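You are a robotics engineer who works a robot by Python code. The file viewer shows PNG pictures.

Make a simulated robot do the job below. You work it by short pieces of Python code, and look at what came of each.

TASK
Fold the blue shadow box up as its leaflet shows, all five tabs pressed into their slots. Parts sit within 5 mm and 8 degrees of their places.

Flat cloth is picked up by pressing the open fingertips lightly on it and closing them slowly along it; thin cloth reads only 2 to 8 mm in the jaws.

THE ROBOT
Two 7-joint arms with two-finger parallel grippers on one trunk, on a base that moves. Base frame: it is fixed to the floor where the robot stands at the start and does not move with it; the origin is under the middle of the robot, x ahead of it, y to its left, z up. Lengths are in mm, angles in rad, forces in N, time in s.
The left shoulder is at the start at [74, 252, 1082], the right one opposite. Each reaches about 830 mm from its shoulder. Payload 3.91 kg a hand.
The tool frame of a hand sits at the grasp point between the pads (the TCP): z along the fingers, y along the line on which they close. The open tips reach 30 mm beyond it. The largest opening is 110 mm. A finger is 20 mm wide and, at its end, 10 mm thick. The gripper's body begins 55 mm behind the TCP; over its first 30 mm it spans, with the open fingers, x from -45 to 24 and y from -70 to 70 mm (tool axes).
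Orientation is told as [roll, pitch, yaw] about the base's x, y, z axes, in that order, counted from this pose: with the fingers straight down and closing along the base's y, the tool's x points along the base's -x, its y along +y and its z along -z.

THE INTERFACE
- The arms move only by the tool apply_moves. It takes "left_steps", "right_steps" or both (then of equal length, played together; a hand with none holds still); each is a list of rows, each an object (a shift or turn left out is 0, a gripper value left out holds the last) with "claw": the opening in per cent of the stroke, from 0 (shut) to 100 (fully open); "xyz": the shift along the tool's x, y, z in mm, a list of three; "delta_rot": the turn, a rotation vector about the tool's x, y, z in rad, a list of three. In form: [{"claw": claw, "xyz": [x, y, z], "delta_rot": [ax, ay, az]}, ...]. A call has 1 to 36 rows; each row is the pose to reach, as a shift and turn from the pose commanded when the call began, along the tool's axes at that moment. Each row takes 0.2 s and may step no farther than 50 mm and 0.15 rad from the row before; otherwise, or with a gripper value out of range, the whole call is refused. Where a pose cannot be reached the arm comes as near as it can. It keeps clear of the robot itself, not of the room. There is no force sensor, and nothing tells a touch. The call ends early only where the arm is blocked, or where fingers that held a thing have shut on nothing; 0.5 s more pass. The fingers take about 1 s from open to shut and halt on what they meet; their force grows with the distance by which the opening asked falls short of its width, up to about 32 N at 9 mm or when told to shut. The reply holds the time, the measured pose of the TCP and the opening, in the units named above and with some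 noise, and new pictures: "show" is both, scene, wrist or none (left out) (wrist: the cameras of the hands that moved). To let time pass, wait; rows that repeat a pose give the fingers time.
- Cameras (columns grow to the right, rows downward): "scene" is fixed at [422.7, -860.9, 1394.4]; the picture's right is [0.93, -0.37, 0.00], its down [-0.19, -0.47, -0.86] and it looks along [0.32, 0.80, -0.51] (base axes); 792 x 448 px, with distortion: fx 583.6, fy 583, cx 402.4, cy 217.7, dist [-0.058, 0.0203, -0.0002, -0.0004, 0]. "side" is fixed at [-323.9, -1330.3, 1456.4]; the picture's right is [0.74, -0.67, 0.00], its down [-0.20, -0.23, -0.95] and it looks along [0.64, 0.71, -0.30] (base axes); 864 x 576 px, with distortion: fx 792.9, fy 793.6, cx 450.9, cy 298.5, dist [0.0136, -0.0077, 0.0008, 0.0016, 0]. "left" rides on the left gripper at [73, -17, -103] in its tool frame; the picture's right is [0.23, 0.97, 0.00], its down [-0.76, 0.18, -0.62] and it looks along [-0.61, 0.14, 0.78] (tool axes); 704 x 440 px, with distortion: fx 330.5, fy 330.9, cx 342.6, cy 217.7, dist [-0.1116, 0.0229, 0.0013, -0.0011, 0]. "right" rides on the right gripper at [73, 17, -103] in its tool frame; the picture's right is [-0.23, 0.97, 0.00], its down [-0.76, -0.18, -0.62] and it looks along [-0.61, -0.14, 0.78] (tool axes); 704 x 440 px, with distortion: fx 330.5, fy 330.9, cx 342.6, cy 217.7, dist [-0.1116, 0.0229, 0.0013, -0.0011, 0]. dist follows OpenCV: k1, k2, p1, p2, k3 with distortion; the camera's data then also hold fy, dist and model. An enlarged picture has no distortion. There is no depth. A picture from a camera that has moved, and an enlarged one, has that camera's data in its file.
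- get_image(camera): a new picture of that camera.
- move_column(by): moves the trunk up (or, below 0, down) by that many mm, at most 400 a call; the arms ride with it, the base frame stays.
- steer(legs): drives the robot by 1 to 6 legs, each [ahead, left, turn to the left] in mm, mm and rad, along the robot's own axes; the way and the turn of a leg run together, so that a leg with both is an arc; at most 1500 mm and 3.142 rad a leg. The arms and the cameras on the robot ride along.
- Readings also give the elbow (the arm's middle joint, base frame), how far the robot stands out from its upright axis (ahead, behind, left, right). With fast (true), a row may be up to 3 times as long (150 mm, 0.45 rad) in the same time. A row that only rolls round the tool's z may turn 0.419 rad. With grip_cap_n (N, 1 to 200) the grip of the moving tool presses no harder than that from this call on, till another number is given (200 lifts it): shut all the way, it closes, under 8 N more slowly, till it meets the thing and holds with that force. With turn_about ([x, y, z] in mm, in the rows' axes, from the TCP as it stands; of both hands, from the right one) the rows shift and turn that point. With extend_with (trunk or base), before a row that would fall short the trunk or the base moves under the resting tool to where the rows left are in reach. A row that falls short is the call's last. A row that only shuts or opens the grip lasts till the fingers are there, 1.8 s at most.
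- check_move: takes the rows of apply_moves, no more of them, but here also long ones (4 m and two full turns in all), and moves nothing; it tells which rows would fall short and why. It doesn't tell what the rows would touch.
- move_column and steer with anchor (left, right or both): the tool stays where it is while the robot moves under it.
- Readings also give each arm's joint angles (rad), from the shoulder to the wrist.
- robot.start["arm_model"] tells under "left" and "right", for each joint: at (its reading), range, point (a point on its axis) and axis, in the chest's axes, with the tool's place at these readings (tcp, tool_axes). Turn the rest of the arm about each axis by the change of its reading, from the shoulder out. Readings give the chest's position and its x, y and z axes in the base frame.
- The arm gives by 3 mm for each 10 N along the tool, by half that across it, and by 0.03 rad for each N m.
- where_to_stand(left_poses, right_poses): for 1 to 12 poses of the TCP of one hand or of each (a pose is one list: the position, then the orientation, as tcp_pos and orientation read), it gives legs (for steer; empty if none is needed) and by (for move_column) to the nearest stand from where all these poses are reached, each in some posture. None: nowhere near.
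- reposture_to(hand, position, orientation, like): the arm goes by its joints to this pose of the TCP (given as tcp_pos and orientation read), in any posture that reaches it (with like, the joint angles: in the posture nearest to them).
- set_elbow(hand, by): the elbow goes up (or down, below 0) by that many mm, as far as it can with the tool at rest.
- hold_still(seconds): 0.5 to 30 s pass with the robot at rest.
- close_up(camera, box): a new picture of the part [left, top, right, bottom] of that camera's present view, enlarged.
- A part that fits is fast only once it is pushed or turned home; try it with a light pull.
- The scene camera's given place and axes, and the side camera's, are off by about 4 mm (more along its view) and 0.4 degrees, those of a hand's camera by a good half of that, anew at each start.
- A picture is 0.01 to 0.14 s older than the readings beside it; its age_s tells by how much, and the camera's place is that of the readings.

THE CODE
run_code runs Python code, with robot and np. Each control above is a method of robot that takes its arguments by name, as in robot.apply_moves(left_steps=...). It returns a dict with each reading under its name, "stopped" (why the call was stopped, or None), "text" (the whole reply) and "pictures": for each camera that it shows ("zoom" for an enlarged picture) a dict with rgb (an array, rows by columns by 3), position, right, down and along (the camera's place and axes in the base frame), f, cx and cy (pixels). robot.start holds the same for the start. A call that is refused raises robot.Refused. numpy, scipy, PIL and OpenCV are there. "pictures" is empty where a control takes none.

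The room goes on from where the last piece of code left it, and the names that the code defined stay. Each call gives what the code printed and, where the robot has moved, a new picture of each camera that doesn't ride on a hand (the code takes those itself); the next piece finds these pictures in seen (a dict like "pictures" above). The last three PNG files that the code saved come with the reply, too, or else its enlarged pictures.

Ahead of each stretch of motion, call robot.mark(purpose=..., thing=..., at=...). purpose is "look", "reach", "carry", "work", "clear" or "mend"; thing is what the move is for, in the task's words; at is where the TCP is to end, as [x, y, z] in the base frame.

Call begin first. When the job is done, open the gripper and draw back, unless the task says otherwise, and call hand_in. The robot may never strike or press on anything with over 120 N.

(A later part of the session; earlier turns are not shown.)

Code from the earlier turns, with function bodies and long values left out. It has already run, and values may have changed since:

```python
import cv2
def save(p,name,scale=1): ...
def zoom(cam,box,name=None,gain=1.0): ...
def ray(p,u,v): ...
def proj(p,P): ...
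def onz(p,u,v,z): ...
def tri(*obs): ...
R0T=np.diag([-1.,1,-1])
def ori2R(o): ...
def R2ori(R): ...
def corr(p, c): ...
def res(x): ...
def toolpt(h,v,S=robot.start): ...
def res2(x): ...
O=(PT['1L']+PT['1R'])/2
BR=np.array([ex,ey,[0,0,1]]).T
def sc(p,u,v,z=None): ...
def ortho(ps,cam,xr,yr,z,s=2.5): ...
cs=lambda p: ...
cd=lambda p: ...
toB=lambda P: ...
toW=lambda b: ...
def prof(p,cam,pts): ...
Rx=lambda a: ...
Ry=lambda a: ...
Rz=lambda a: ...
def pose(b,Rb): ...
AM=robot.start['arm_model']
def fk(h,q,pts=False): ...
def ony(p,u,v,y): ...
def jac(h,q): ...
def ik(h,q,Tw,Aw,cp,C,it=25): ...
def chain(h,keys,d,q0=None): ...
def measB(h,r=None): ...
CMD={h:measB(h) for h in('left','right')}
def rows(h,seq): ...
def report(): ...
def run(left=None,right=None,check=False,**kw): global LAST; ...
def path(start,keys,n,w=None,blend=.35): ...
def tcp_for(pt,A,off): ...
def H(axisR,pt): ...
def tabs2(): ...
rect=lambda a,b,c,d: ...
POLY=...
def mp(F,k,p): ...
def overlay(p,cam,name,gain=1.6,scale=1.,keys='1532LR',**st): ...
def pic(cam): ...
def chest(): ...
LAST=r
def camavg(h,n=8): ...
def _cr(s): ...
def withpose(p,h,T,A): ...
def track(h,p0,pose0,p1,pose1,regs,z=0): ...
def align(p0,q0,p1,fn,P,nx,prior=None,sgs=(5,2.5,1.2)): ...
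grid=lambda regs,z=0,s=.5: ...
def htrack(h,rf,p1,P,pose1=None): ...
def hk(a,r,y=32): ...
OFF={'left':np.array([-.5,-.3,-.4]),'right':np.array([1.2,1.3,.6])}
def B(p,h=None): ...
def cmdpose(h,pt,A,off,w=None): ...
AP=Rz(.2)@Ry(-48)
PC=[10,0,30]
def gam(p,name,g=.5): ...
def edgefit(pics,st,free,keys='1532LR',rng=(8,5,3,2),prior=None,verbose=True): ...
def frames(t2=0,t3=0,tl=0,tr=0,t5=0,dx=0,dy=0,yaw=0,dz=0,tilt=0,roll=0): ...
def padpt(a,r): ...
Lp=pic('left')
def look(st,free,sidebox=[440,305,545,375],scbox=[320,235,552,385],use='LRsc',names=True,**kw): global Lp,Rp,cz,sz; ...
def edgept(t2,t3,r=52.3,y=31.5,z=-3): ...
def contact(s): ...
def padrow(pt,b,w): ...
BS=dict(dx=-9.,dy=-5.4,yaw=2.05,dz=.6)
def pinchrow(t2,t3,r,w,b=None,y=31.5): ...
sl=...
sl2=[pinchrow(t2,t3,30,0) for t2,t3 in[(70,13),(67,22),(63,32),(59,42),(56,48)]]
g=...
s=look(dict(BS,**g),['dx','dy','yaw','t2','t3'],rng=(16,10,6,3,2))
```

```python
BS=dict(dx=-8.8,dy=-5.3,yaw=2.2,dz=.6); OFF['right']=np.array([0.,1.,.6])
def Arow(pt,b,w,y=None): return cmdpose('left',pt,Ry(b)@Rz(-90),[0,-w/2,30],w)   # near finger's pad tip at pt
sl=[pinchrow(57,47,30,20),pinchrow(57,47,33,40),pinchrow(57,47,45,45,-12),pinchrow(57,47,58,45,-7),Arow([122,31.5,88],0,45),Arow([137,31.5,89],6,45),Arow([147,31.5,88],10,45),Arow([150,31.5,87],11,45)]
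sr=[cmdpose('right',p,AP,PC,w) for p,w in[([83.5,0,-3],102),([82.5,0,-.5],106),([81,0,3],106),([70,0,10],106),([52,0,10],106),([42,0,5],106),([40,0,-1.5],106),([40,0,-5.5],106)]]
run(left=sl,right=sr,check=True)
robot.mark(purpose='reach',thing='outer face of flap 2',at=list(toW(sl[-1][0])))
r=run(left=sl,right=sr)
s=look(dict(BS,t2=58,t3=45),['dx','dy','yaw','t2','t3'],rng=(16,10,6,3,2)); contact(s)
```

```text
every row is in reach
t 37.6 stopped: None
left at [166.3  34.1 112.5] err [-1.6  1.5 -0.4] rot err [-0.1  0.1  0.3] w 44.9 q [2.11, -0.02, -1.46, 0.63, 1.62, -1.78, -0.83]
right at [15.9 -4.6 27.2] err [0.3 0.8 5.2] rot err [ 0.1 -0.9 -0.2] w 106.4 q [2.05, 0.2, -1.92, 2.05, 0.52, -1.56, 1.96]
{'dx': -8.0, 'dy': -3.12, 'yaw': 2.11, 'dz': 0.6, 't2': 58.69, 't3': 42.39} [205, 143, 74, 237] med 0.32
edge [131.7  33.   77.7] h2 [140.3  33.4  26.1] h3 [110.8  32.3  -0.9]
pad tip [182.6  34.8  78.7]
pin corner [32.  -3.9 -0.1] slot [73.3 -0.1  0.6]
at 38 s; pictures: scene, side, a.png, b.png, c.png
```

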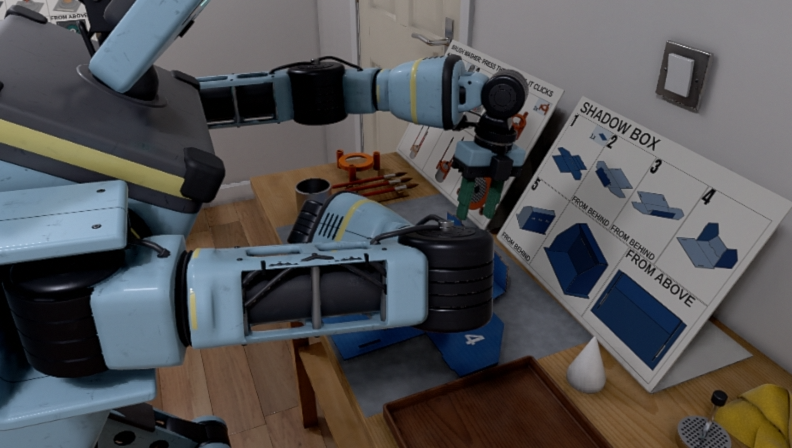

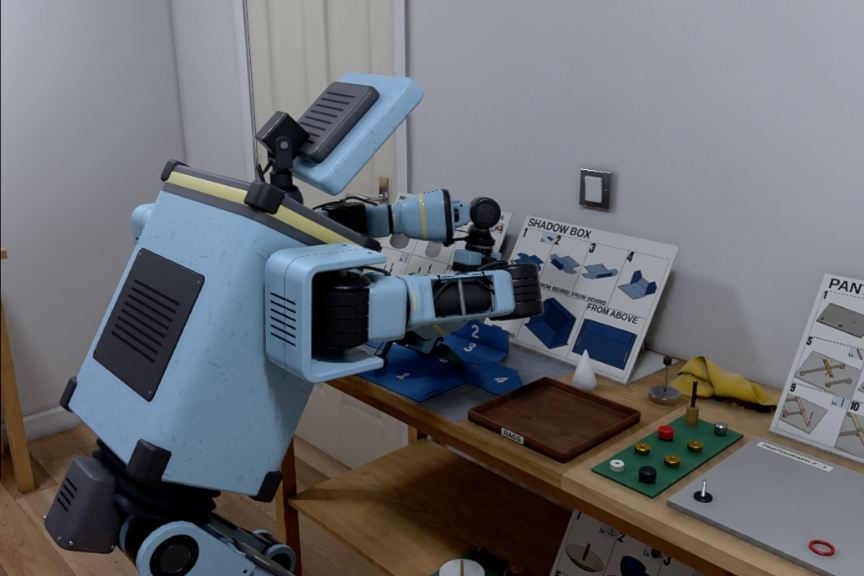

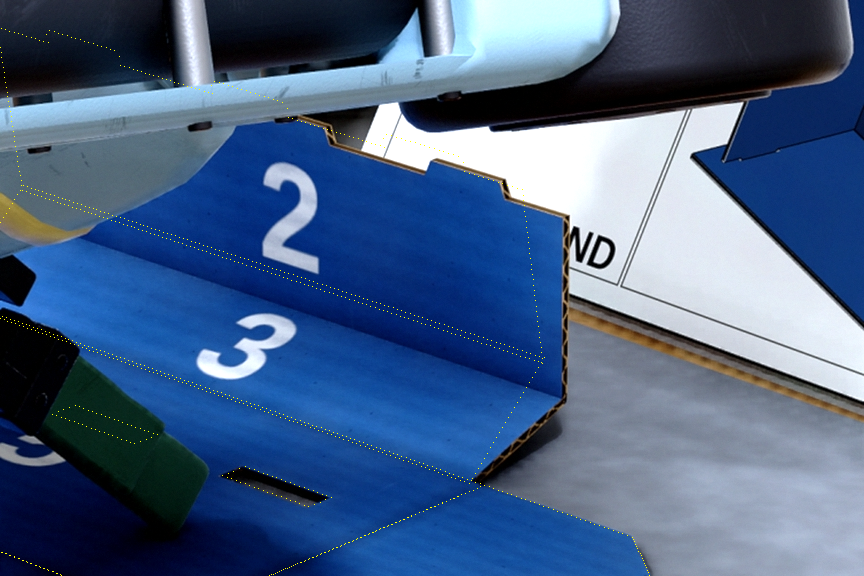

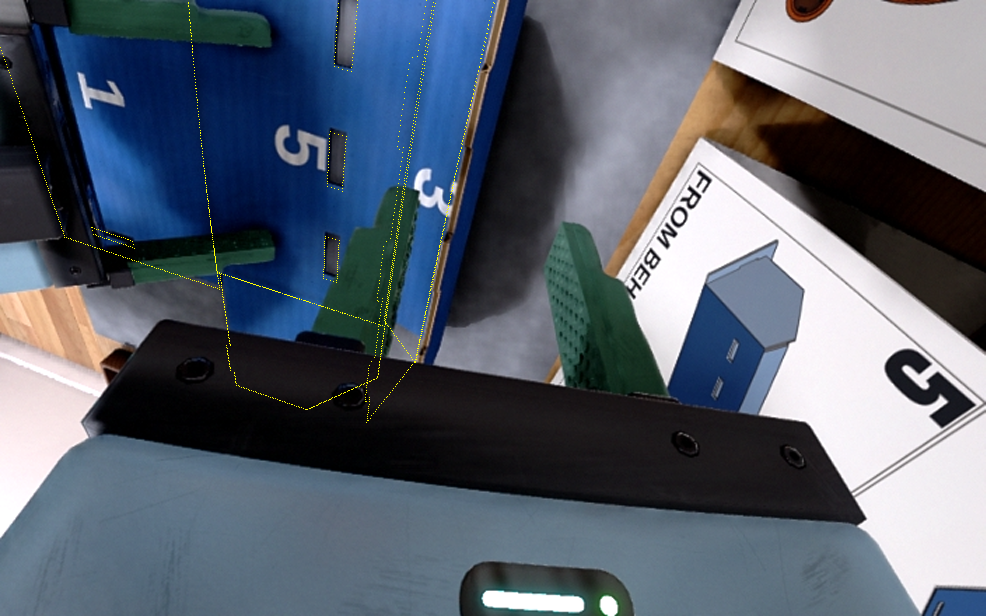

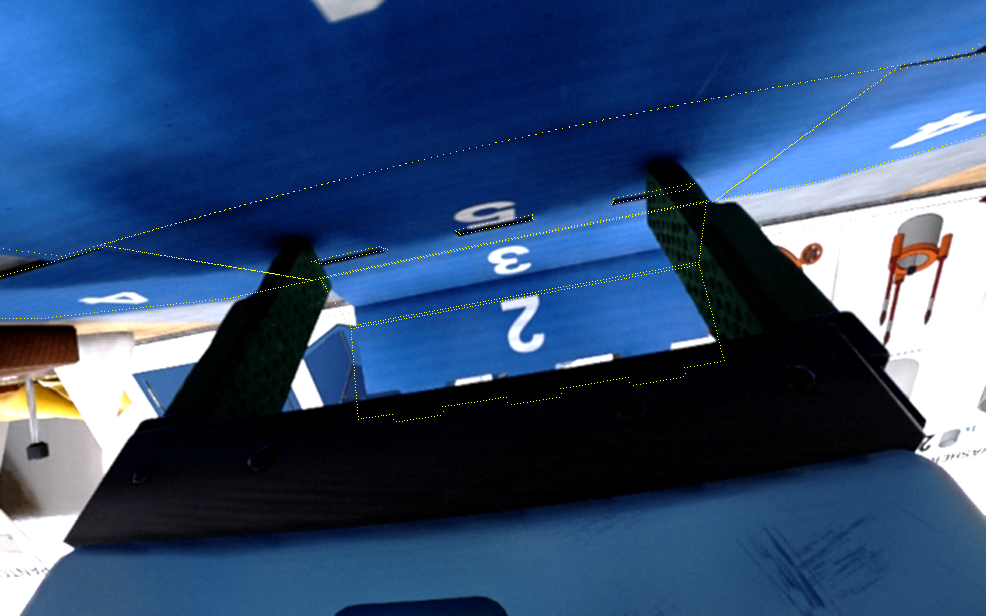

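```python
s=look(dict(BS,dy=-3.5,t2=66,t3=22),['dx','dy','yaw','t2','t3'],rng=(16,10,6,3,2)); contact(s)
```

```text
{'dx': -7.95, 'dy': -3.01, 'yaw': 2.1, 'dz': 0.6, 't2': 71.27, 't3': 19.41} [225, 219, 132, 282] med 0.39
edge [149.4  33.8  64.7] h2 [148.5  33.7  12.4] h3 [110.8  32.4  -0.9]
pad tip [182.6  34.8  78.7]
pin corner [32.  -3.9 -0.1] slot [73.4 -0.   0.6]
at 38 s; pictures: a.png, b.png, c.png
```

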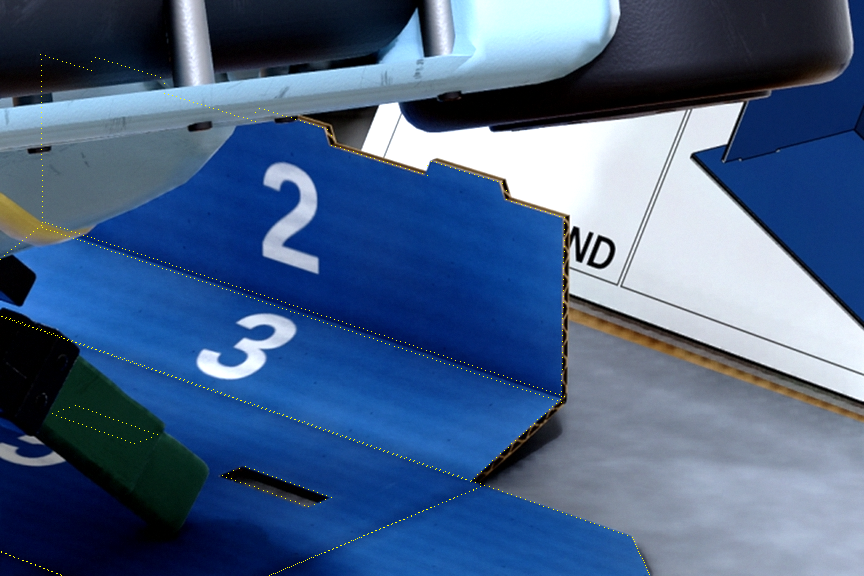

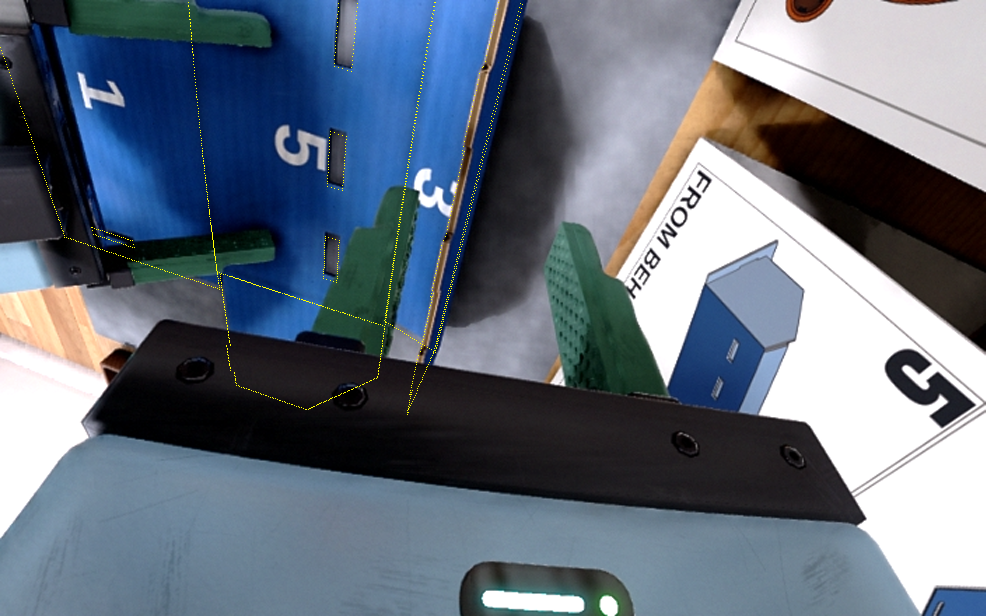

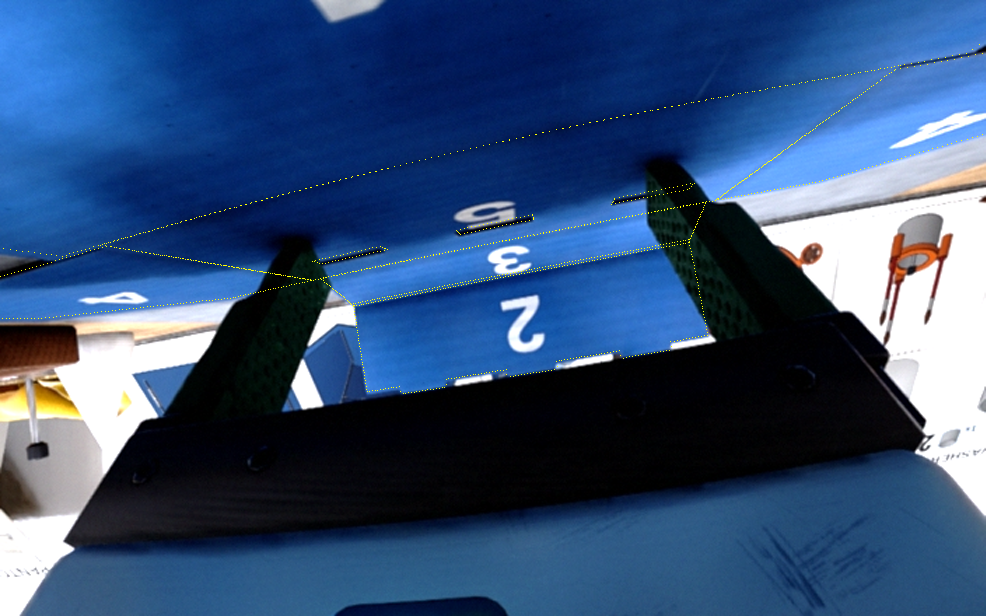

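```python
BS=dict(dx=-8.2,dy=-3.3,yaw=2.1,dz=.6); OFF['left']=np.array([-.8,.8,-.2])
def AOrow(pt,b,w): return cmdpose('left',pt,Ry(b)@Rz(-90),[0,-w/2-10,30],w)   # near finger's outer tip corner at pt
Y2=3
sl=[AOrow([150,24,85],6,42),AOrow([163,12,77],2,42),AOrow([165,Y2,66],0,42),AOrow([161,Y2,57],0,42)]
sl+=[AOrow(edgept(t2,t3,45,Y2,-2.3),b,42) for t2,t3,b in[(78,21,2),(93,23,6),(110,24,10),(125,24,13),(136,24,14)]]
sl+=[Arow(edgept(t2,t3,35,Y2,-2.3),14,42) for t2,t3 in[(145,24),(151,24)]]
run(left=sl,check=True)
```

```text
every row is in reach
at 38 s; pictures: scene, side
```

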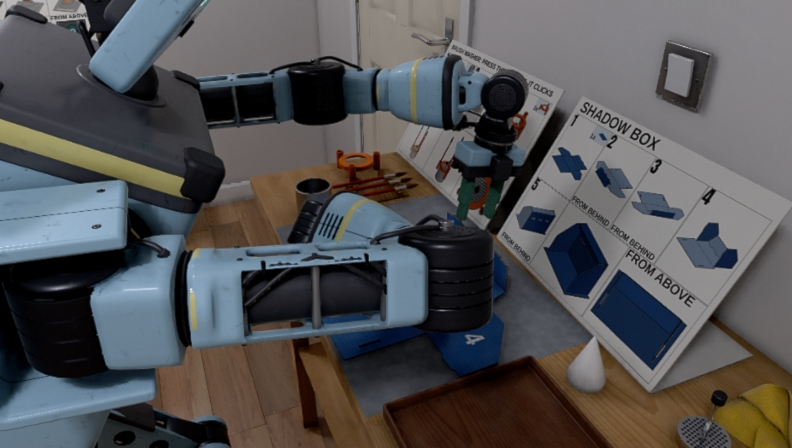

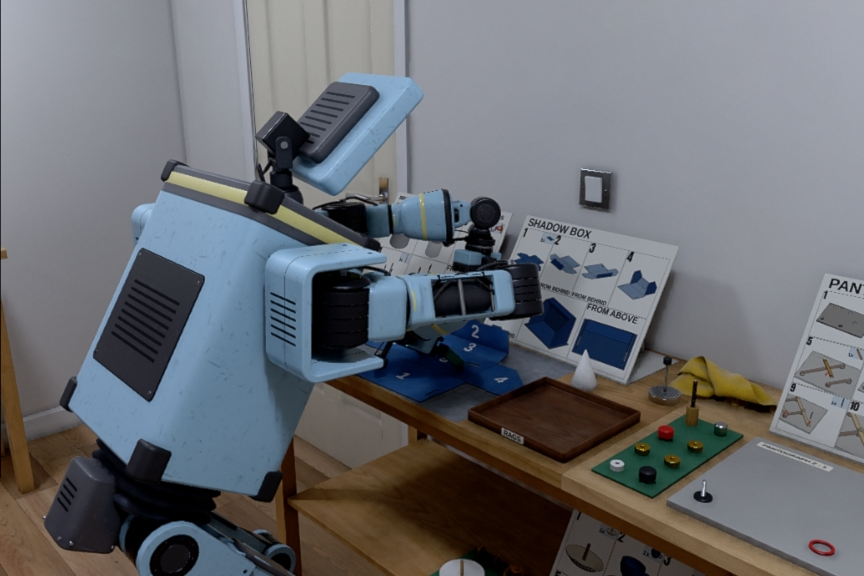

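```python
w=45
sl=[AOrow([150,24,85],6,w),AOrow([163,12,77],2,w),AOrow([165,Y2,66],0,w),AOrow([161,Y2,57],0,w)]
sl+=[AOrow(edgept(t2,t3,45,Y2,-2.3),b,w) for t2,t3,b in[(78,21,2),(93,23,6),(110,24,10),(125,24,13),(136,23,14)]]
sl+=[Arow(edgept(t2,t3,35,Y2,-2.3),14,w) for t2,t3 in[(145,23),(150,23)]]
robot.mark(purpose='work',thing='flap 2 of the shadow box',at=list(toW(sl[-1][0])))
r=run(left=sl,grip_cap_n=200)
s=look(dict(BS,t2=148,t3=23),['dx','dy','yaw','t2','t3'],rng=(16,10,6,3,2)); contact(s)
T,A=measB('left'); print('A tip',T+A@R0T@np.array([0,-LAST['left_grip_width']/2,30]))
```

```text
t 40.2 stopped: None
left at [143.8   4.2  44.2] err [ 0.1 -0.3  0.5] rot err [0.1 0.1 0.1] w 44.9 q [2.0, -0.08, -1.49, 0.62, 1.61, -1.71, -0.8]
right at [15.8 -4.8 27.2] err [0.2 0.6 5.2] rot err [ 0.1 -0.9 -0.2] w 106.4 q [2.04, 0.2, -1.92, 2.05, 0.52, -1.56, 1.96]
{'dx': -7.93, 'dy': -2.96, 'yaw': 2.11, 'dz': 0.6, 't2': 150.2, 't3': 20.66} [216, 219, 261, 283] med 0.35
edge [96.9 31.9 23. ] h2 [148.2  33.8  13.2] h3 [110.8  32.4  -0.9]
pad tip [158.2   4.8   9.6]
pin corner [31.9 -4.1 -0.1] slot [73.4  0.   0.6]
A tip [114.7   3.1  20.5]
at 40 s; pictures: scene, side, a.png, b.png, c.png
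```

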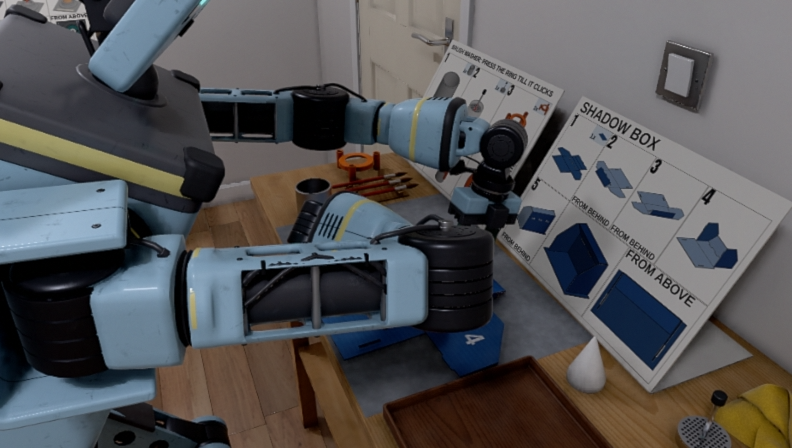

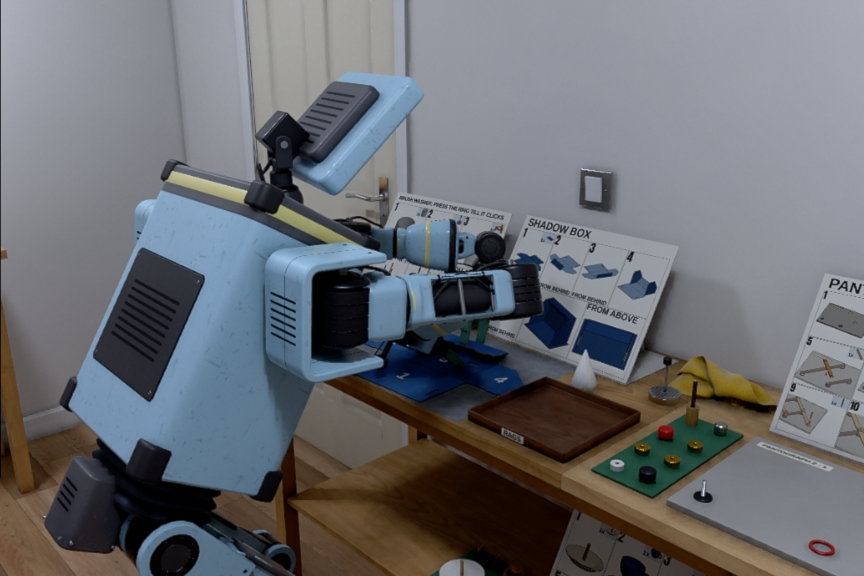

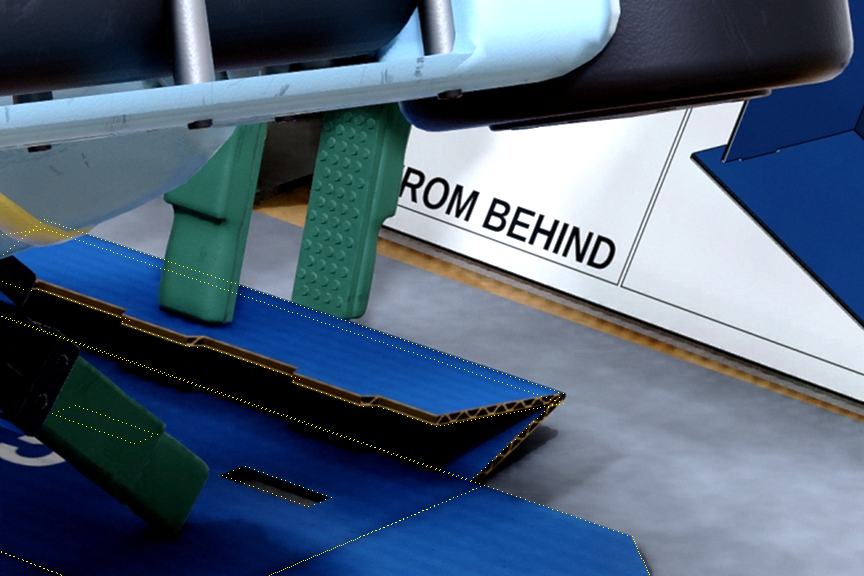

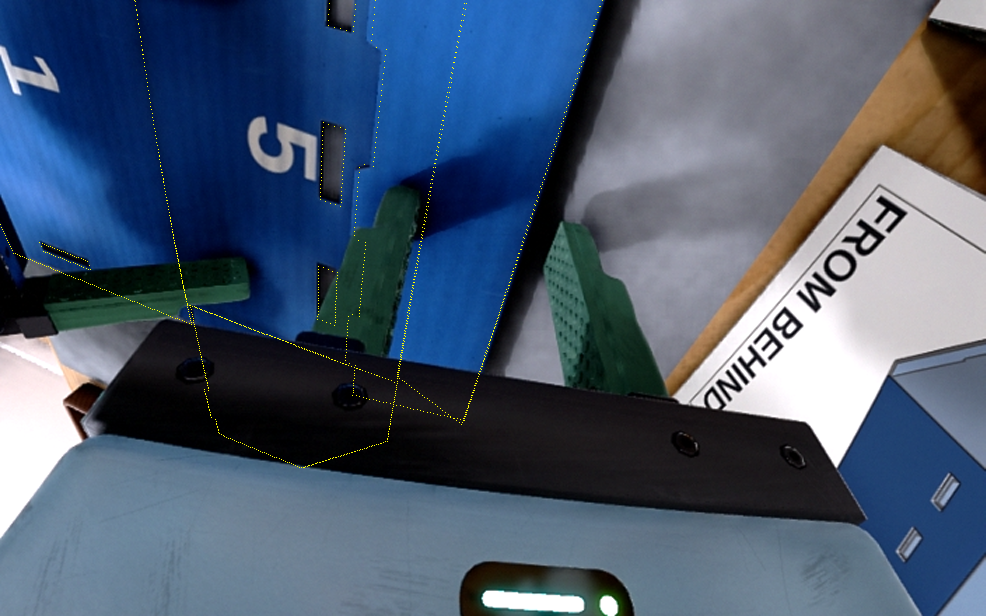

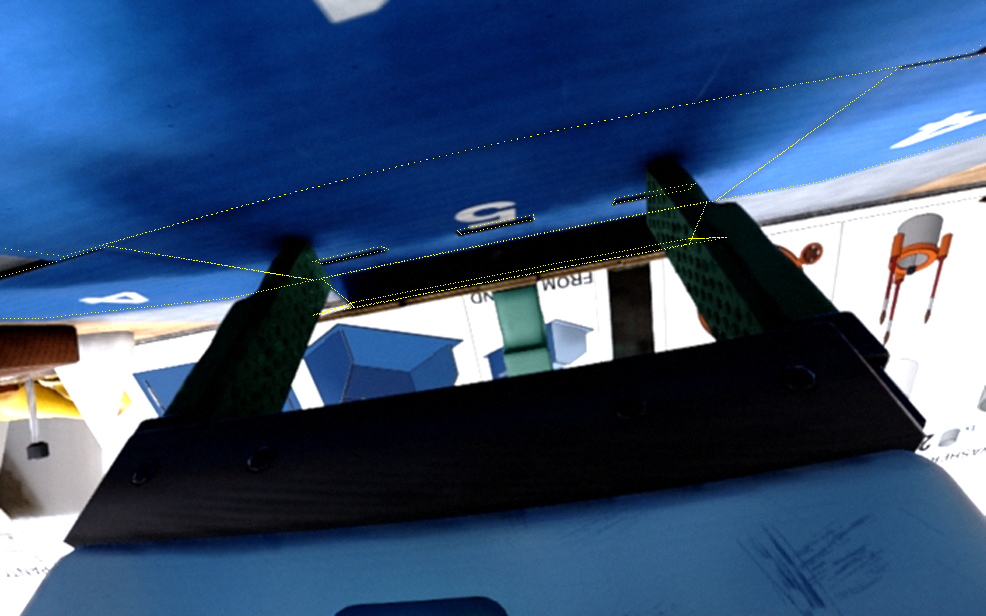

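```python
OFF['left']=np.array([-.2,.2,0.])
def Brow(t3,m,b,w,di):
    ap=np.array([120+40*np.cos(np.radians(t3))-di,Y2,-1.5+40*np.sin(np.radians(t3))])
    return cmdpose('left',ap,Ry(b)@Rz(-90),[0,w/2-2,30-m],w)
sl=[Brow(*a) for a in[(20.5,6.5,14,45,-4),(20.5,7,14,45,1),(26,7,12,45,2.5),(37,7,6,45,3),(51,7.5,-1,45,3),(65,8,-7,45,3),(74,13,-7,42,3),(80,20,-4,39,3),(83,24,0,36,3)]]
sr=[(CMD['right'][0]+[0,0,-1],CMD['right'][1],None)]
run(left=sl,right=sr,check=True)
robot.mark(purpose='work',thing='panel 3 of the shadow box',at=list(toW(sl[-1][0])))
r=run(left=sl,right=sr)
s=look(dict(BS,dx=-10,t2=135,t3=83),['dx','dy','yaw','t2','t3'],rng=(16,10,6,3,2)); contact(s)
T,A=measB('left'); print('A tip',T+A@R0T@np.array([0,-LAST['left_grip_width']/2,30]))
```

```text
every row is in reach
t 42.4 stopped: None
left at [97.7  3.5 44.6] err [ 0.   0.1 -0.2] rot err [-0.2 -0.3  0.1] w 36.8 q [2.0, 0.18, -1.55, 1.31, 1.47, -1.54, -0.37]
right at [15.7 -4.2 27.1] err [0.2 1.2 6.1] rot err [ 0.1 -1.3 -0.3] w 106.4 q [2.04, 0.2, -1.92, 2.05, 0.51, -1.57, 1.96]
{'dx': -8.71, 'dy': -3.22, 'yaw': 2.32, 'dz': 0.6, 't2': 136.19, 't3': 79.22} [138, 250, 160, 239] med 0.35
edge [74.  31.2  9.3] h2 [117.4  32.9  38.4] h3 [109.9  32.6  -0.9]
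pad tip [116.3   4.1  14.7]
pin corner [31.9 -3.6 -0.1] slot [72.6  0.1  0.6]
A tip [79.5  2.7 14.5]
at 42 s; pictures: scene, side, a.png, b.png, c.png
```

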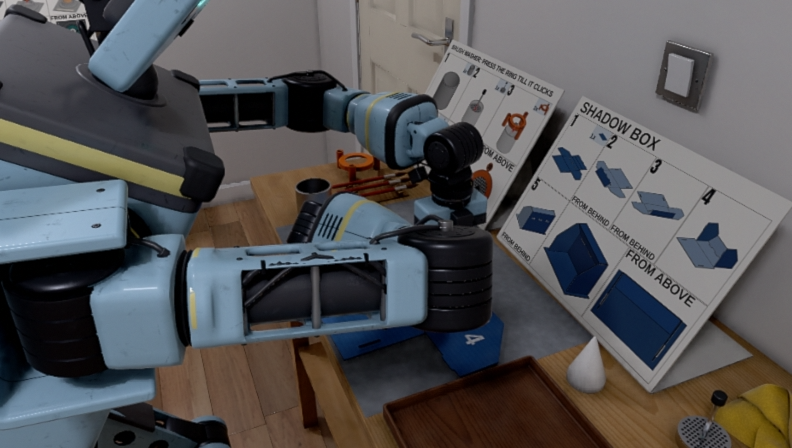

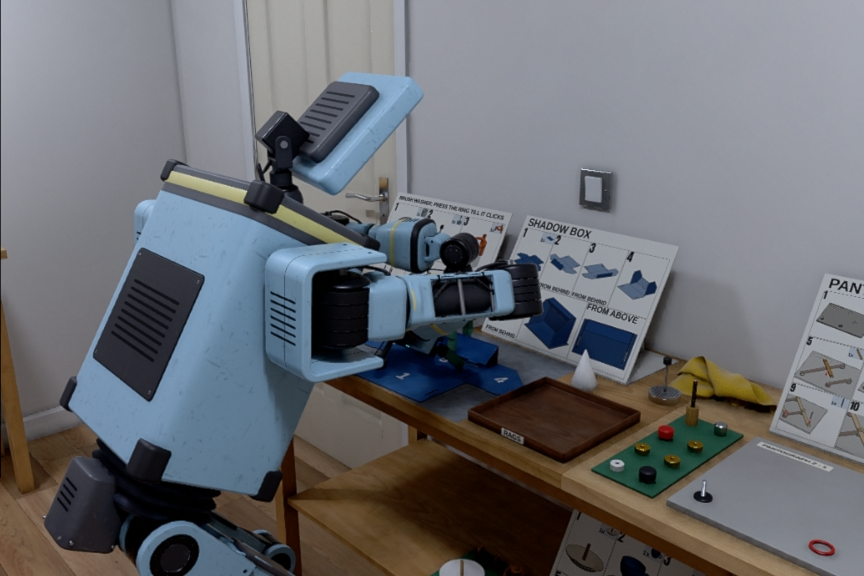

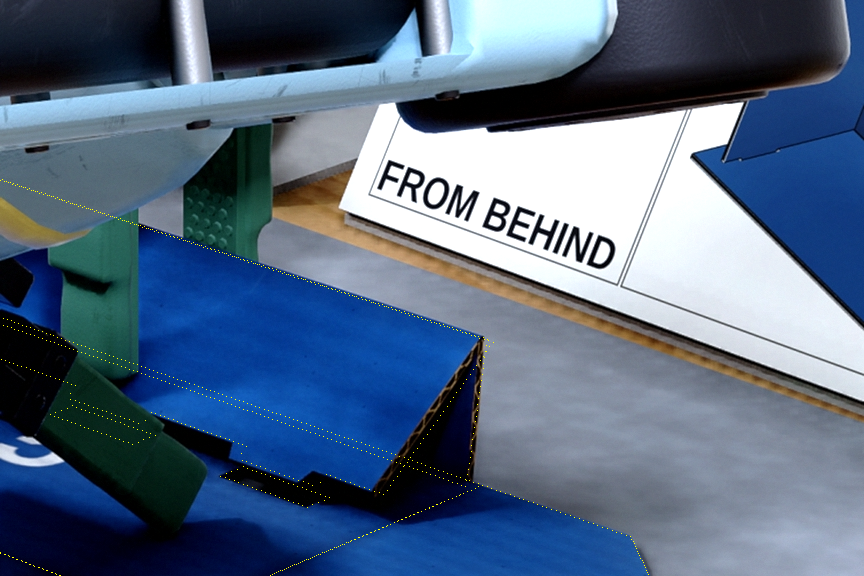

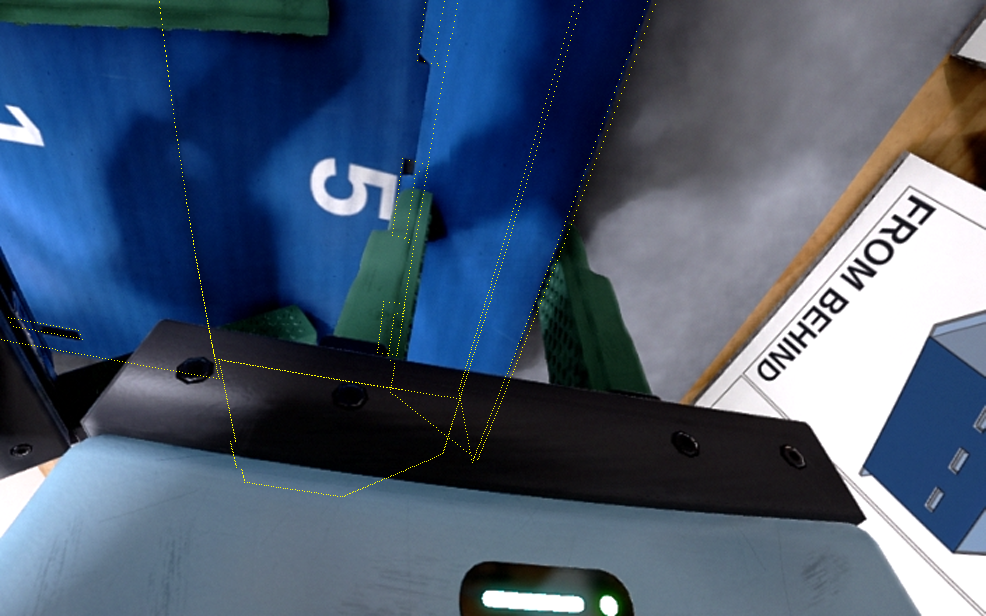

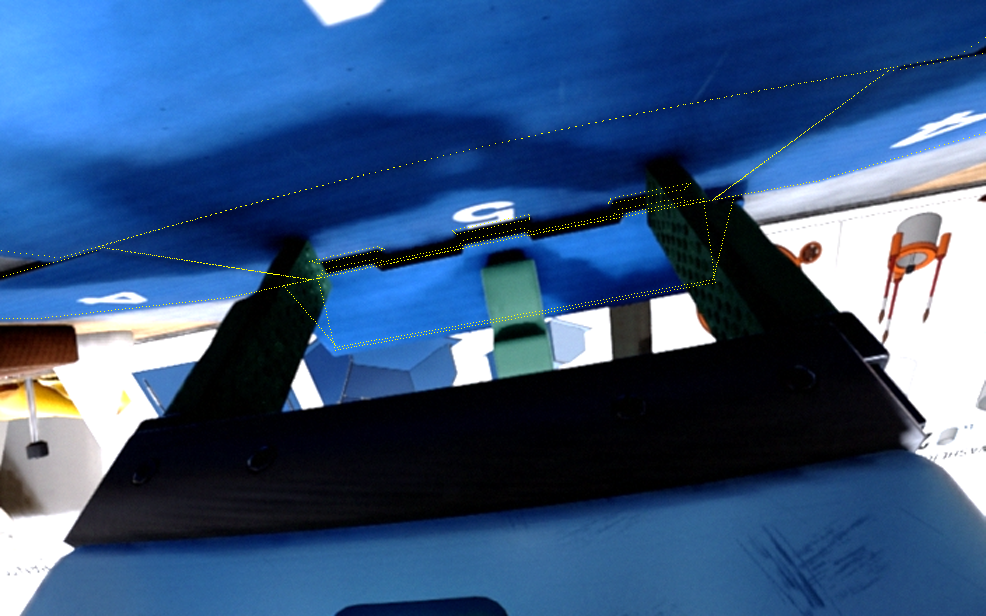

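```python
def profile(s,name,box=[474,338,516,366],g=.55):
    p=zoom('side',box); a=(np.clip(p['rgb']/255*1.3,0,1)**g*255).astype(np.uint8).copy(); F=frames(**s); q=cd(p)
    for k,x0,x1,y in(('3',120,160,-96.5),('2',160,212.3,-96.5),('2',212.3,216.6,-76),):
        P=np.array([mp(F,k,[x,y,z]) for x,z in((x0,0),(x1,0),(x1,-3),(x0,-3))])@BR.T+O
        for u,v in proj(q,P): cv2.circle(a,(int(round(u)),int(round(v))),2,(255,0,0),-1)
    for x,y in POLY['5'][1]+POLY['5'][0]:
        u,v=proj(q,toW(mp(F,'5',[x,y,0]))); cv2.circle(a,(int(round(u)),int(round(v))),2,(255,255,0),-1)
    save(a,name)
profile(s,'a.png'); gam(zoom('right',[220,130,480,260]),'b.png',.45)
```

```text
at 42 s; pictures: a.png, b.png
```

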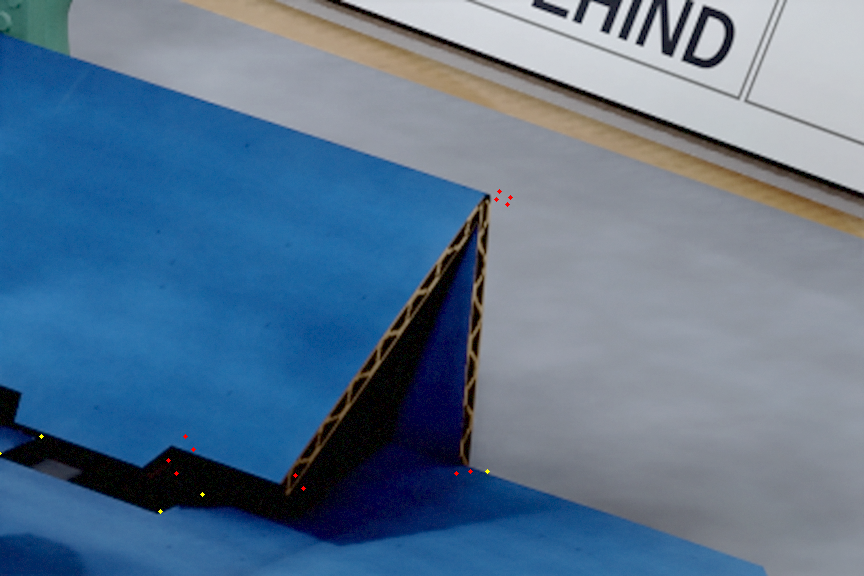

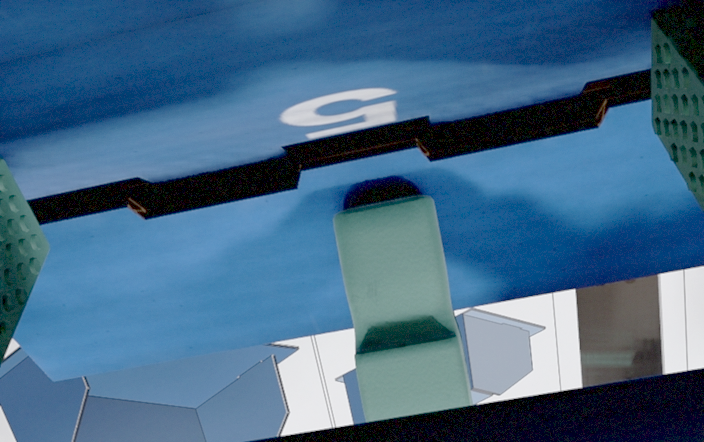

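```python
def Crow(x,z,w,b=0): return cmdpose('left',[x,Y2,z],Ry(b)@Rz(-90),[0,0,30],w)
sl=[Crow(105.3,11.5,31.5),Crow(104.3,8.5,31.5),Crow(103.8,6,31.5),Crow(103.8,4,31.5)]
robot.mark(purpose='work',thing='three tabs of flap 2',at=list(toW(sl[-1][0])))
r=run(left=sl)
s=look(dict(BS,dx=-8.7,yaw=2.3,t2=136,t3=90),[],names=False); contact(s)
T,A=measB('left'); print('A tip',T+A@R0T@np.array([0,-LAST['left_grip_width']/2,30]))
profile(s,'a.png'); gam(zoom('right',[220,130,480,260]),'b.png',.45); gam(Lp,'c.png',.55)
```

```text
t 43.5 stopped: None
left at [96.1  3.7 41.4] err [0.5 0.4 6.8] rot err [-0.3 -0.2  0.1] w 32.2 q [2.01, 0.18, -1.57, 1.31, 1.48, -1.52, -0.37]
right at [15.  -4.6 27.2] err [-0.6  0.9  6.2] rot err [ 0.1 -1.3 -0.3] w 106.4 q [2.04, 0.2, -1.92, 2.05, 0.51, -1.56, 1.96]
edge [72.6 31.   2.5] h2 [110.   32.5  39.1] h3 [110.   32.5  -0.9]
pad tip [112.3   4.2  11.4]
pin corner [31.2 -4.   0. ] slot [72.6 -0.   0.6]
A tip [80.2  2.9 11.3]
at 44 s; pictures: scene, side, a.png, b.png, c.png
```

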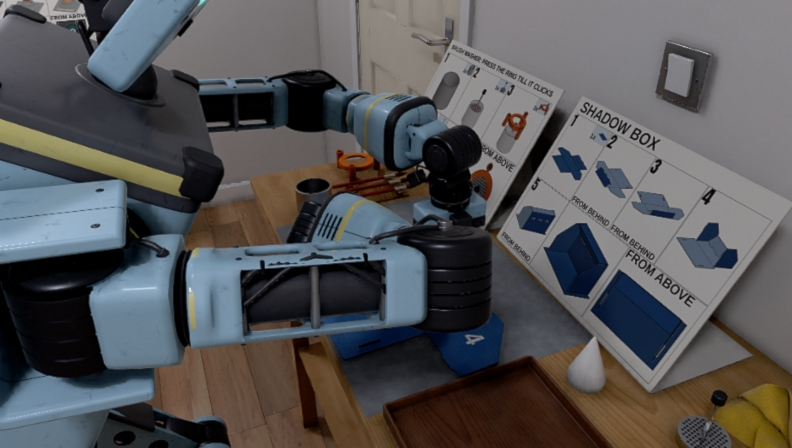

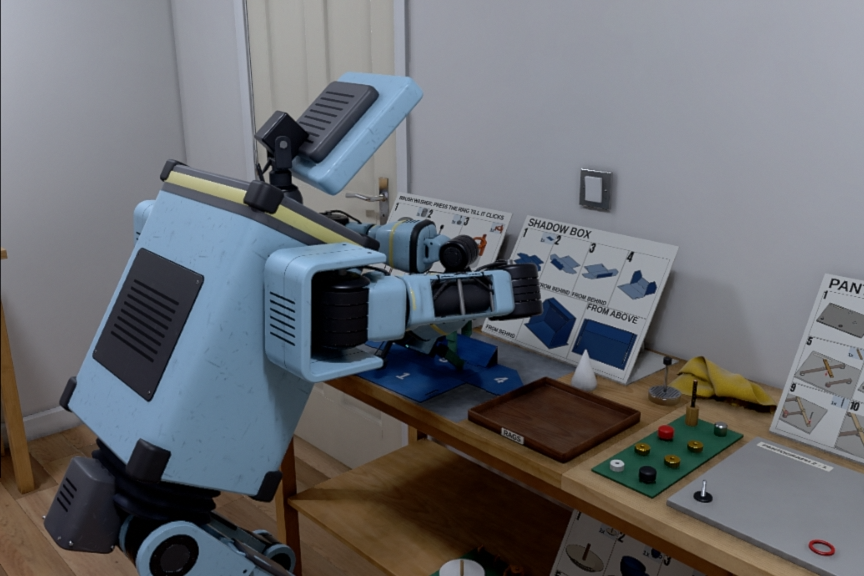

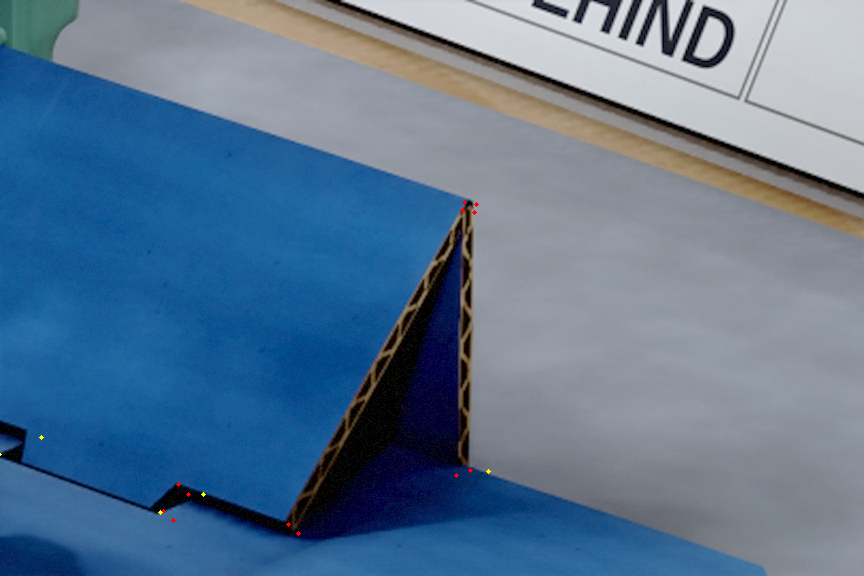

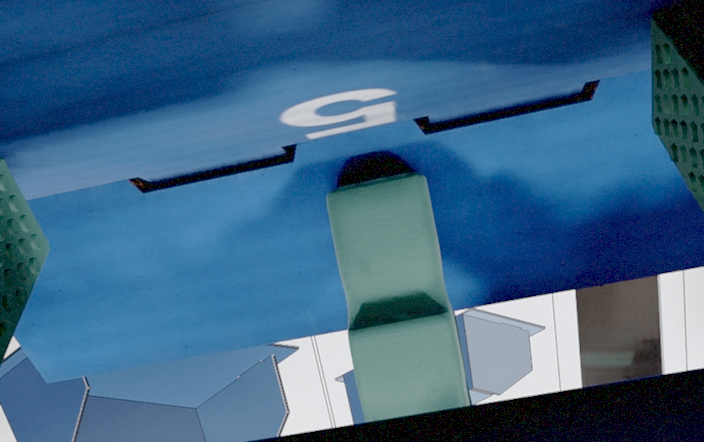

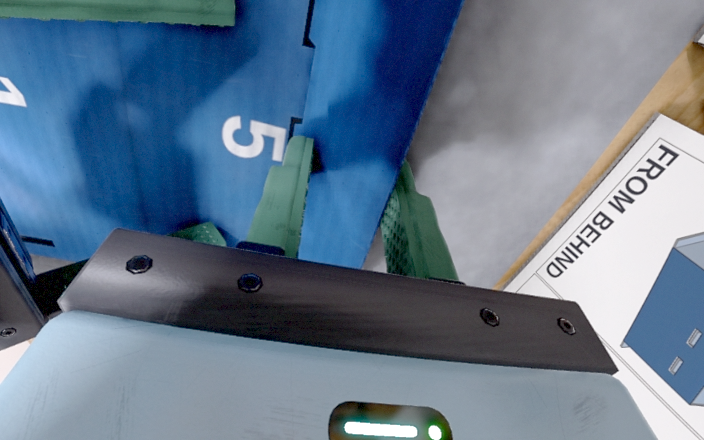

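```python
sl=[Crow(104.3,9,33),Crow(105.5,13,38),Crow(106.5,16,42)]
robot.mark(purpose='clear',thing='three tabs of flap 2',at=list(toW(sl[-1][0])))
r=run(left=sl)
s=look(s,[],names=False); contact(s)
profile(s,'a.png'); gam(zoom('right',[220,130,480,260]),'b.png',.45); gam(Lp,'c.png',.55)
```

```text
t 44.5 stopped: None
left at [97.4  2.3 45.8] err [-0.9 -1.1 -0.8] rot err [ 0.3 -0.1  0.1] w 42.4 q [2.02, 0.18, -1.57, 1.3, 1.48, -1.54, -0.37]
right at [15.4 -4.7 27.2] err [-0.2  0.7  6.2] rot err [ 0.1 -1.3 -0.3] w 106.4 q [2.04, 0.2, -1.92, 2.05, 0.51, -1.57, 1.96]
edge [72.6 31.   2.5] h2 [110.   32.5  39.1] h3 [110.   32.5  -0.9]
pad tip [118.6   3.3  15.8]
pin corner [31.6 -4.1  0. ] slot [72.6 -0.   0.6]
at 44 s; pictures: scene, side, a.png, b.png, c.png
```

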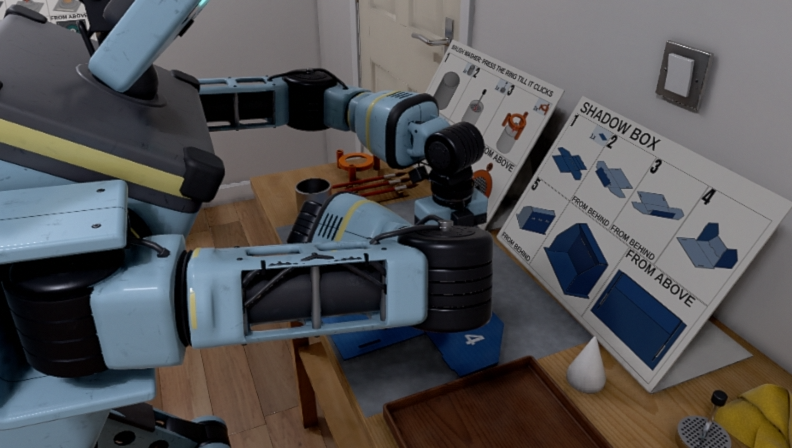

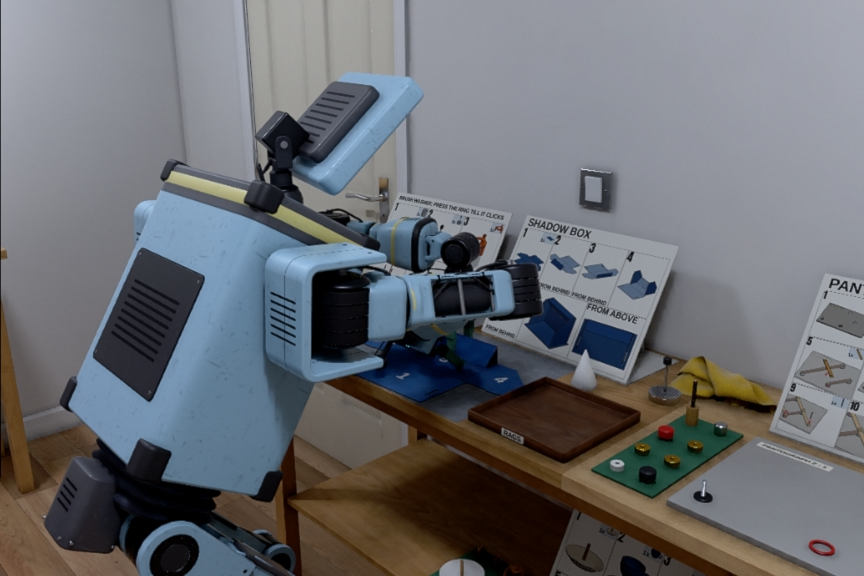

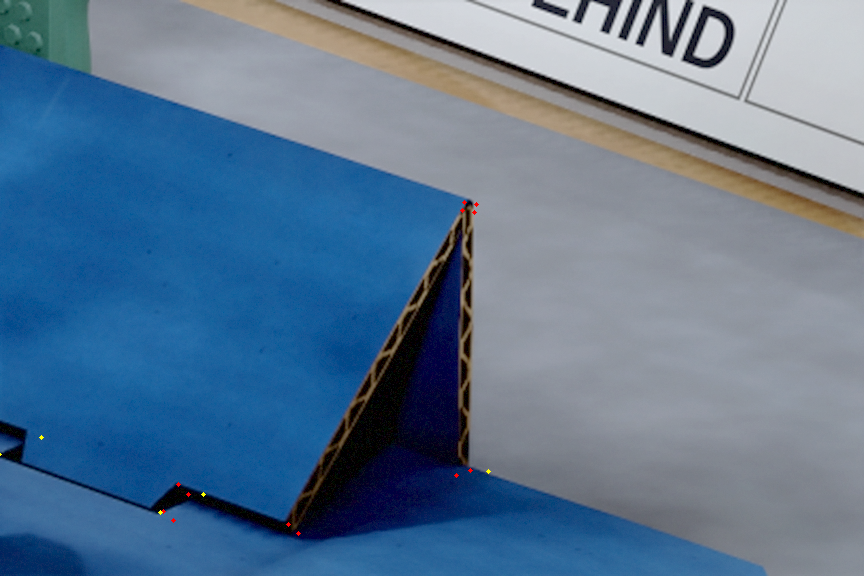

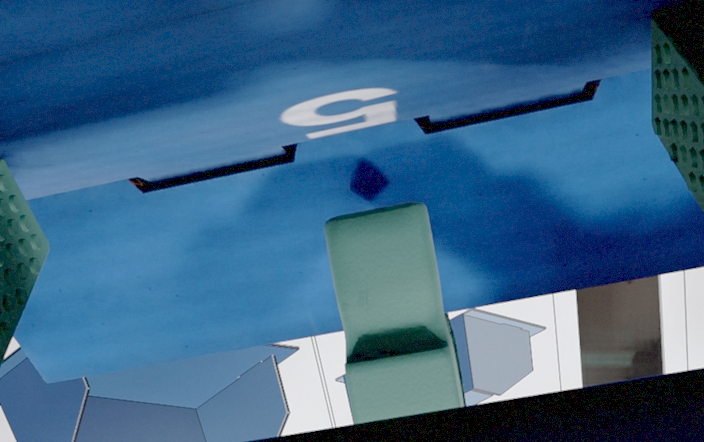

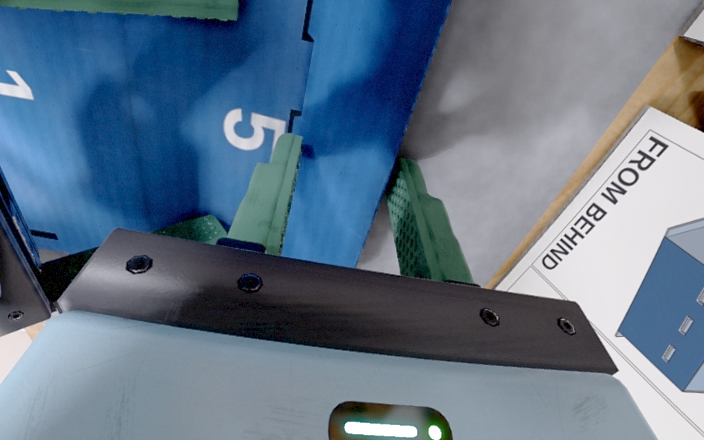

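```python
cp,C=chest()
def wingpose(h,g,p0,psi,th=90,bs=None,w=None,roll=0):
    """TCP on the wing's mid plane at g=(x, distance from crease); hand pitched p0 in the wing's plane"""
    sg=1 if h=='left' else -1; F=frames(**{**(bs or BS),'t5':psi,'tl':th,'tr':th}); k='L' if h=='left' else 'R'
    return (mp(F,k,[g[0],sg*(101+g[1]),-1.5])-OFF[h], F[k][:3,:3]@Rx(-sg*90)@Ry(p0), w)
def ikpath(h,seq,d=np.zeros(3),q=None):
    q=np.array(LAST[h+'_joint angles']) if q is None else q; lo,hi=np.array(AM[h]['range']).T; out=[]
    for T,A,_ in seq:
        q,e,P=ik(h,q,toW(T),BR@A@R0T,cp+d,C,25); out.append((e,np.minimum(q-lo,hi-q).min(),q,P))
    return out
for d in (0,-40):
  for g,p0 in [((45,90),30),((45,90),40),((60,80),35),((60,80),42),((70,65),42)]:
    for fdx in (0,30):
      txt=''
      for h in('right','left'):
        seq=[wingpose(h,g,p0,ps,bs=dict(BS,dx=-8.7+(fdx+8.7)*ps/90)) for ps in (0 if h=='right' else 25,25,45,60,75,90)]
        o=ikpath(h,seq,np.array([d,0,0.])); txt+=' | %s start e%.0f m%.2f end e%.0f m%.2f q4 %.2f wx %.0f'%(h[0],o[0][0],o[0][1],o[-1][0],o[-1][1],o[-1][2][3],o[-1][3][5][0])
      print(d,g,p0,fdx,txt)
```

```text
0 (45, 90) 30 0  | r start e0 m0.14 end e9 m0.00 q4 2.51 wx 459 | l start e0 m0.42 end e3 m0.00 q4 2.51 wx 441
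0 (45, 90) 30 30  | r start e0 m0.14 end e0 m0.04 q4 2.48 wx 482 | l start e0 m0.42 end e0 m0.04 q4 2.47 wx 469
0 (45, 90) 40 0  | r start e0 m0.05 end e12 m0.00 q4 2.51 wx 480 | l start e0 m0.57 end e8 m0.00 q4 2.51 wx 464
0 (45, 90) 40 30  | r start e0 m0.05 end e0 m0.04 q4 2.47 wx 501 | l start e0 m0.59 end e0 m0.04 q4 2.47 wx 488
0 (60, 80) 35 0  | r start e0 m0.08 end e13 m0.00 q4 2.51 wx 481 | l start e0 m0.51 end e9 m0.00 q4 2.51 wx 465
0 (60, 80) 35 30  | r start e0 m0.08 end e0 m0.04 q4 2.48 wx 501 | l start e0 m0.50 end e0 m0.04 q4 2.48 wx 488
0 (60, 80) 42 0  | r start e0 m0.01 end e9 m0.00 q4 2.51 wx 493 | l start e0 m0.58 end e8 m0.00 q4 2.51 wx 478
0 (60, 80) 42 30  | r start e0 m0.01 end e0 m0.05 q4 2.46 wx 515 | l start e0 m0.56 end e0 m0.05 q4 2.47 wx 502
0 (70, 65) 42 0  | r start e1 m0.00 end e0 m0.00 q4 2.51 wx 500 | l start e0 m0.54 end e1 m0.00 q4 2.51 wx 488
0 (70, 65) 42 30  | r start e1 m0.00 end e0 m0.08 q4 2.43 wx 530 | l start e0 m0.52 end e0 m0.07 q4 2.44 wx 517
-40 (45, 90) 30 0  | r start e0 m0.09 end e0 m0.06 q4 2.45 wx 452 | l start e0 m0.39 end e0 m0.07 q4 2.45 wx 439
-40 (45, 90) 30 30  | r start e0 m0.09 end e0 m0.13 q4 2.38 wx 482 | l start e0 m0.38 end e0 m0.13 q4 2.38 wx 469
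-40 (45, 90) 40 0  | r start e4 m0.00 end e0 m0.06 q4 2.45 wx 471 | l start e0 m0.52 end e0 m0.06 q4 2.45 wx 458
-40 (45, 90) 40 30  | r start e4 m0.00 end e0 m0.15 q4 2.37 wx 501 | l start e0 m0.50 end e0 m0.14 q4 2.37 wx 488
-40 (60, 80) 35 0  | r start e0 m0.01 end e0 m0.06 q4 2.45 wx 471 | l start e0 m0.45 end e0 m0.06 q4 2.45 wx 458
-40 (60, 80) 35 30  | r start e0 m0.01 end e0 m0.14 q4 2.37 wx 501 | l start e0 m0.43 end e0 m0.14 q4 2.38 wx 488
-40 (60, 80) 42 0  | r start e28 m0.00 end e0 m0.08 q4 2.44 wx 485 | l start e0 m0.48 end e0 m0.07 q4 2.44 wx 472
-40 (60, 80) 42 30  | r start e28 m0.00 end e0 m0.16 q4 2.35 wx 515 | l start e0 m0.46 end e0 m0.15 q4 2.36 wx 502
-40 (70, 65) 42 0  | r start e55 m0.00 end e0 m0.11 q4 2.40 wx 500 | l start e0 m0.44 end e0 m0.10 q4 2.41 wx 487
-40 (70, 65) 42 30  | r start e55 m0.00 end e0 m0.20 q4 2.31 wx 530 | l start e0 m0.42 end e0 m0.18 q4 2.33 wx 517
at 44 s; pictures: none, as the robot has not moved
```

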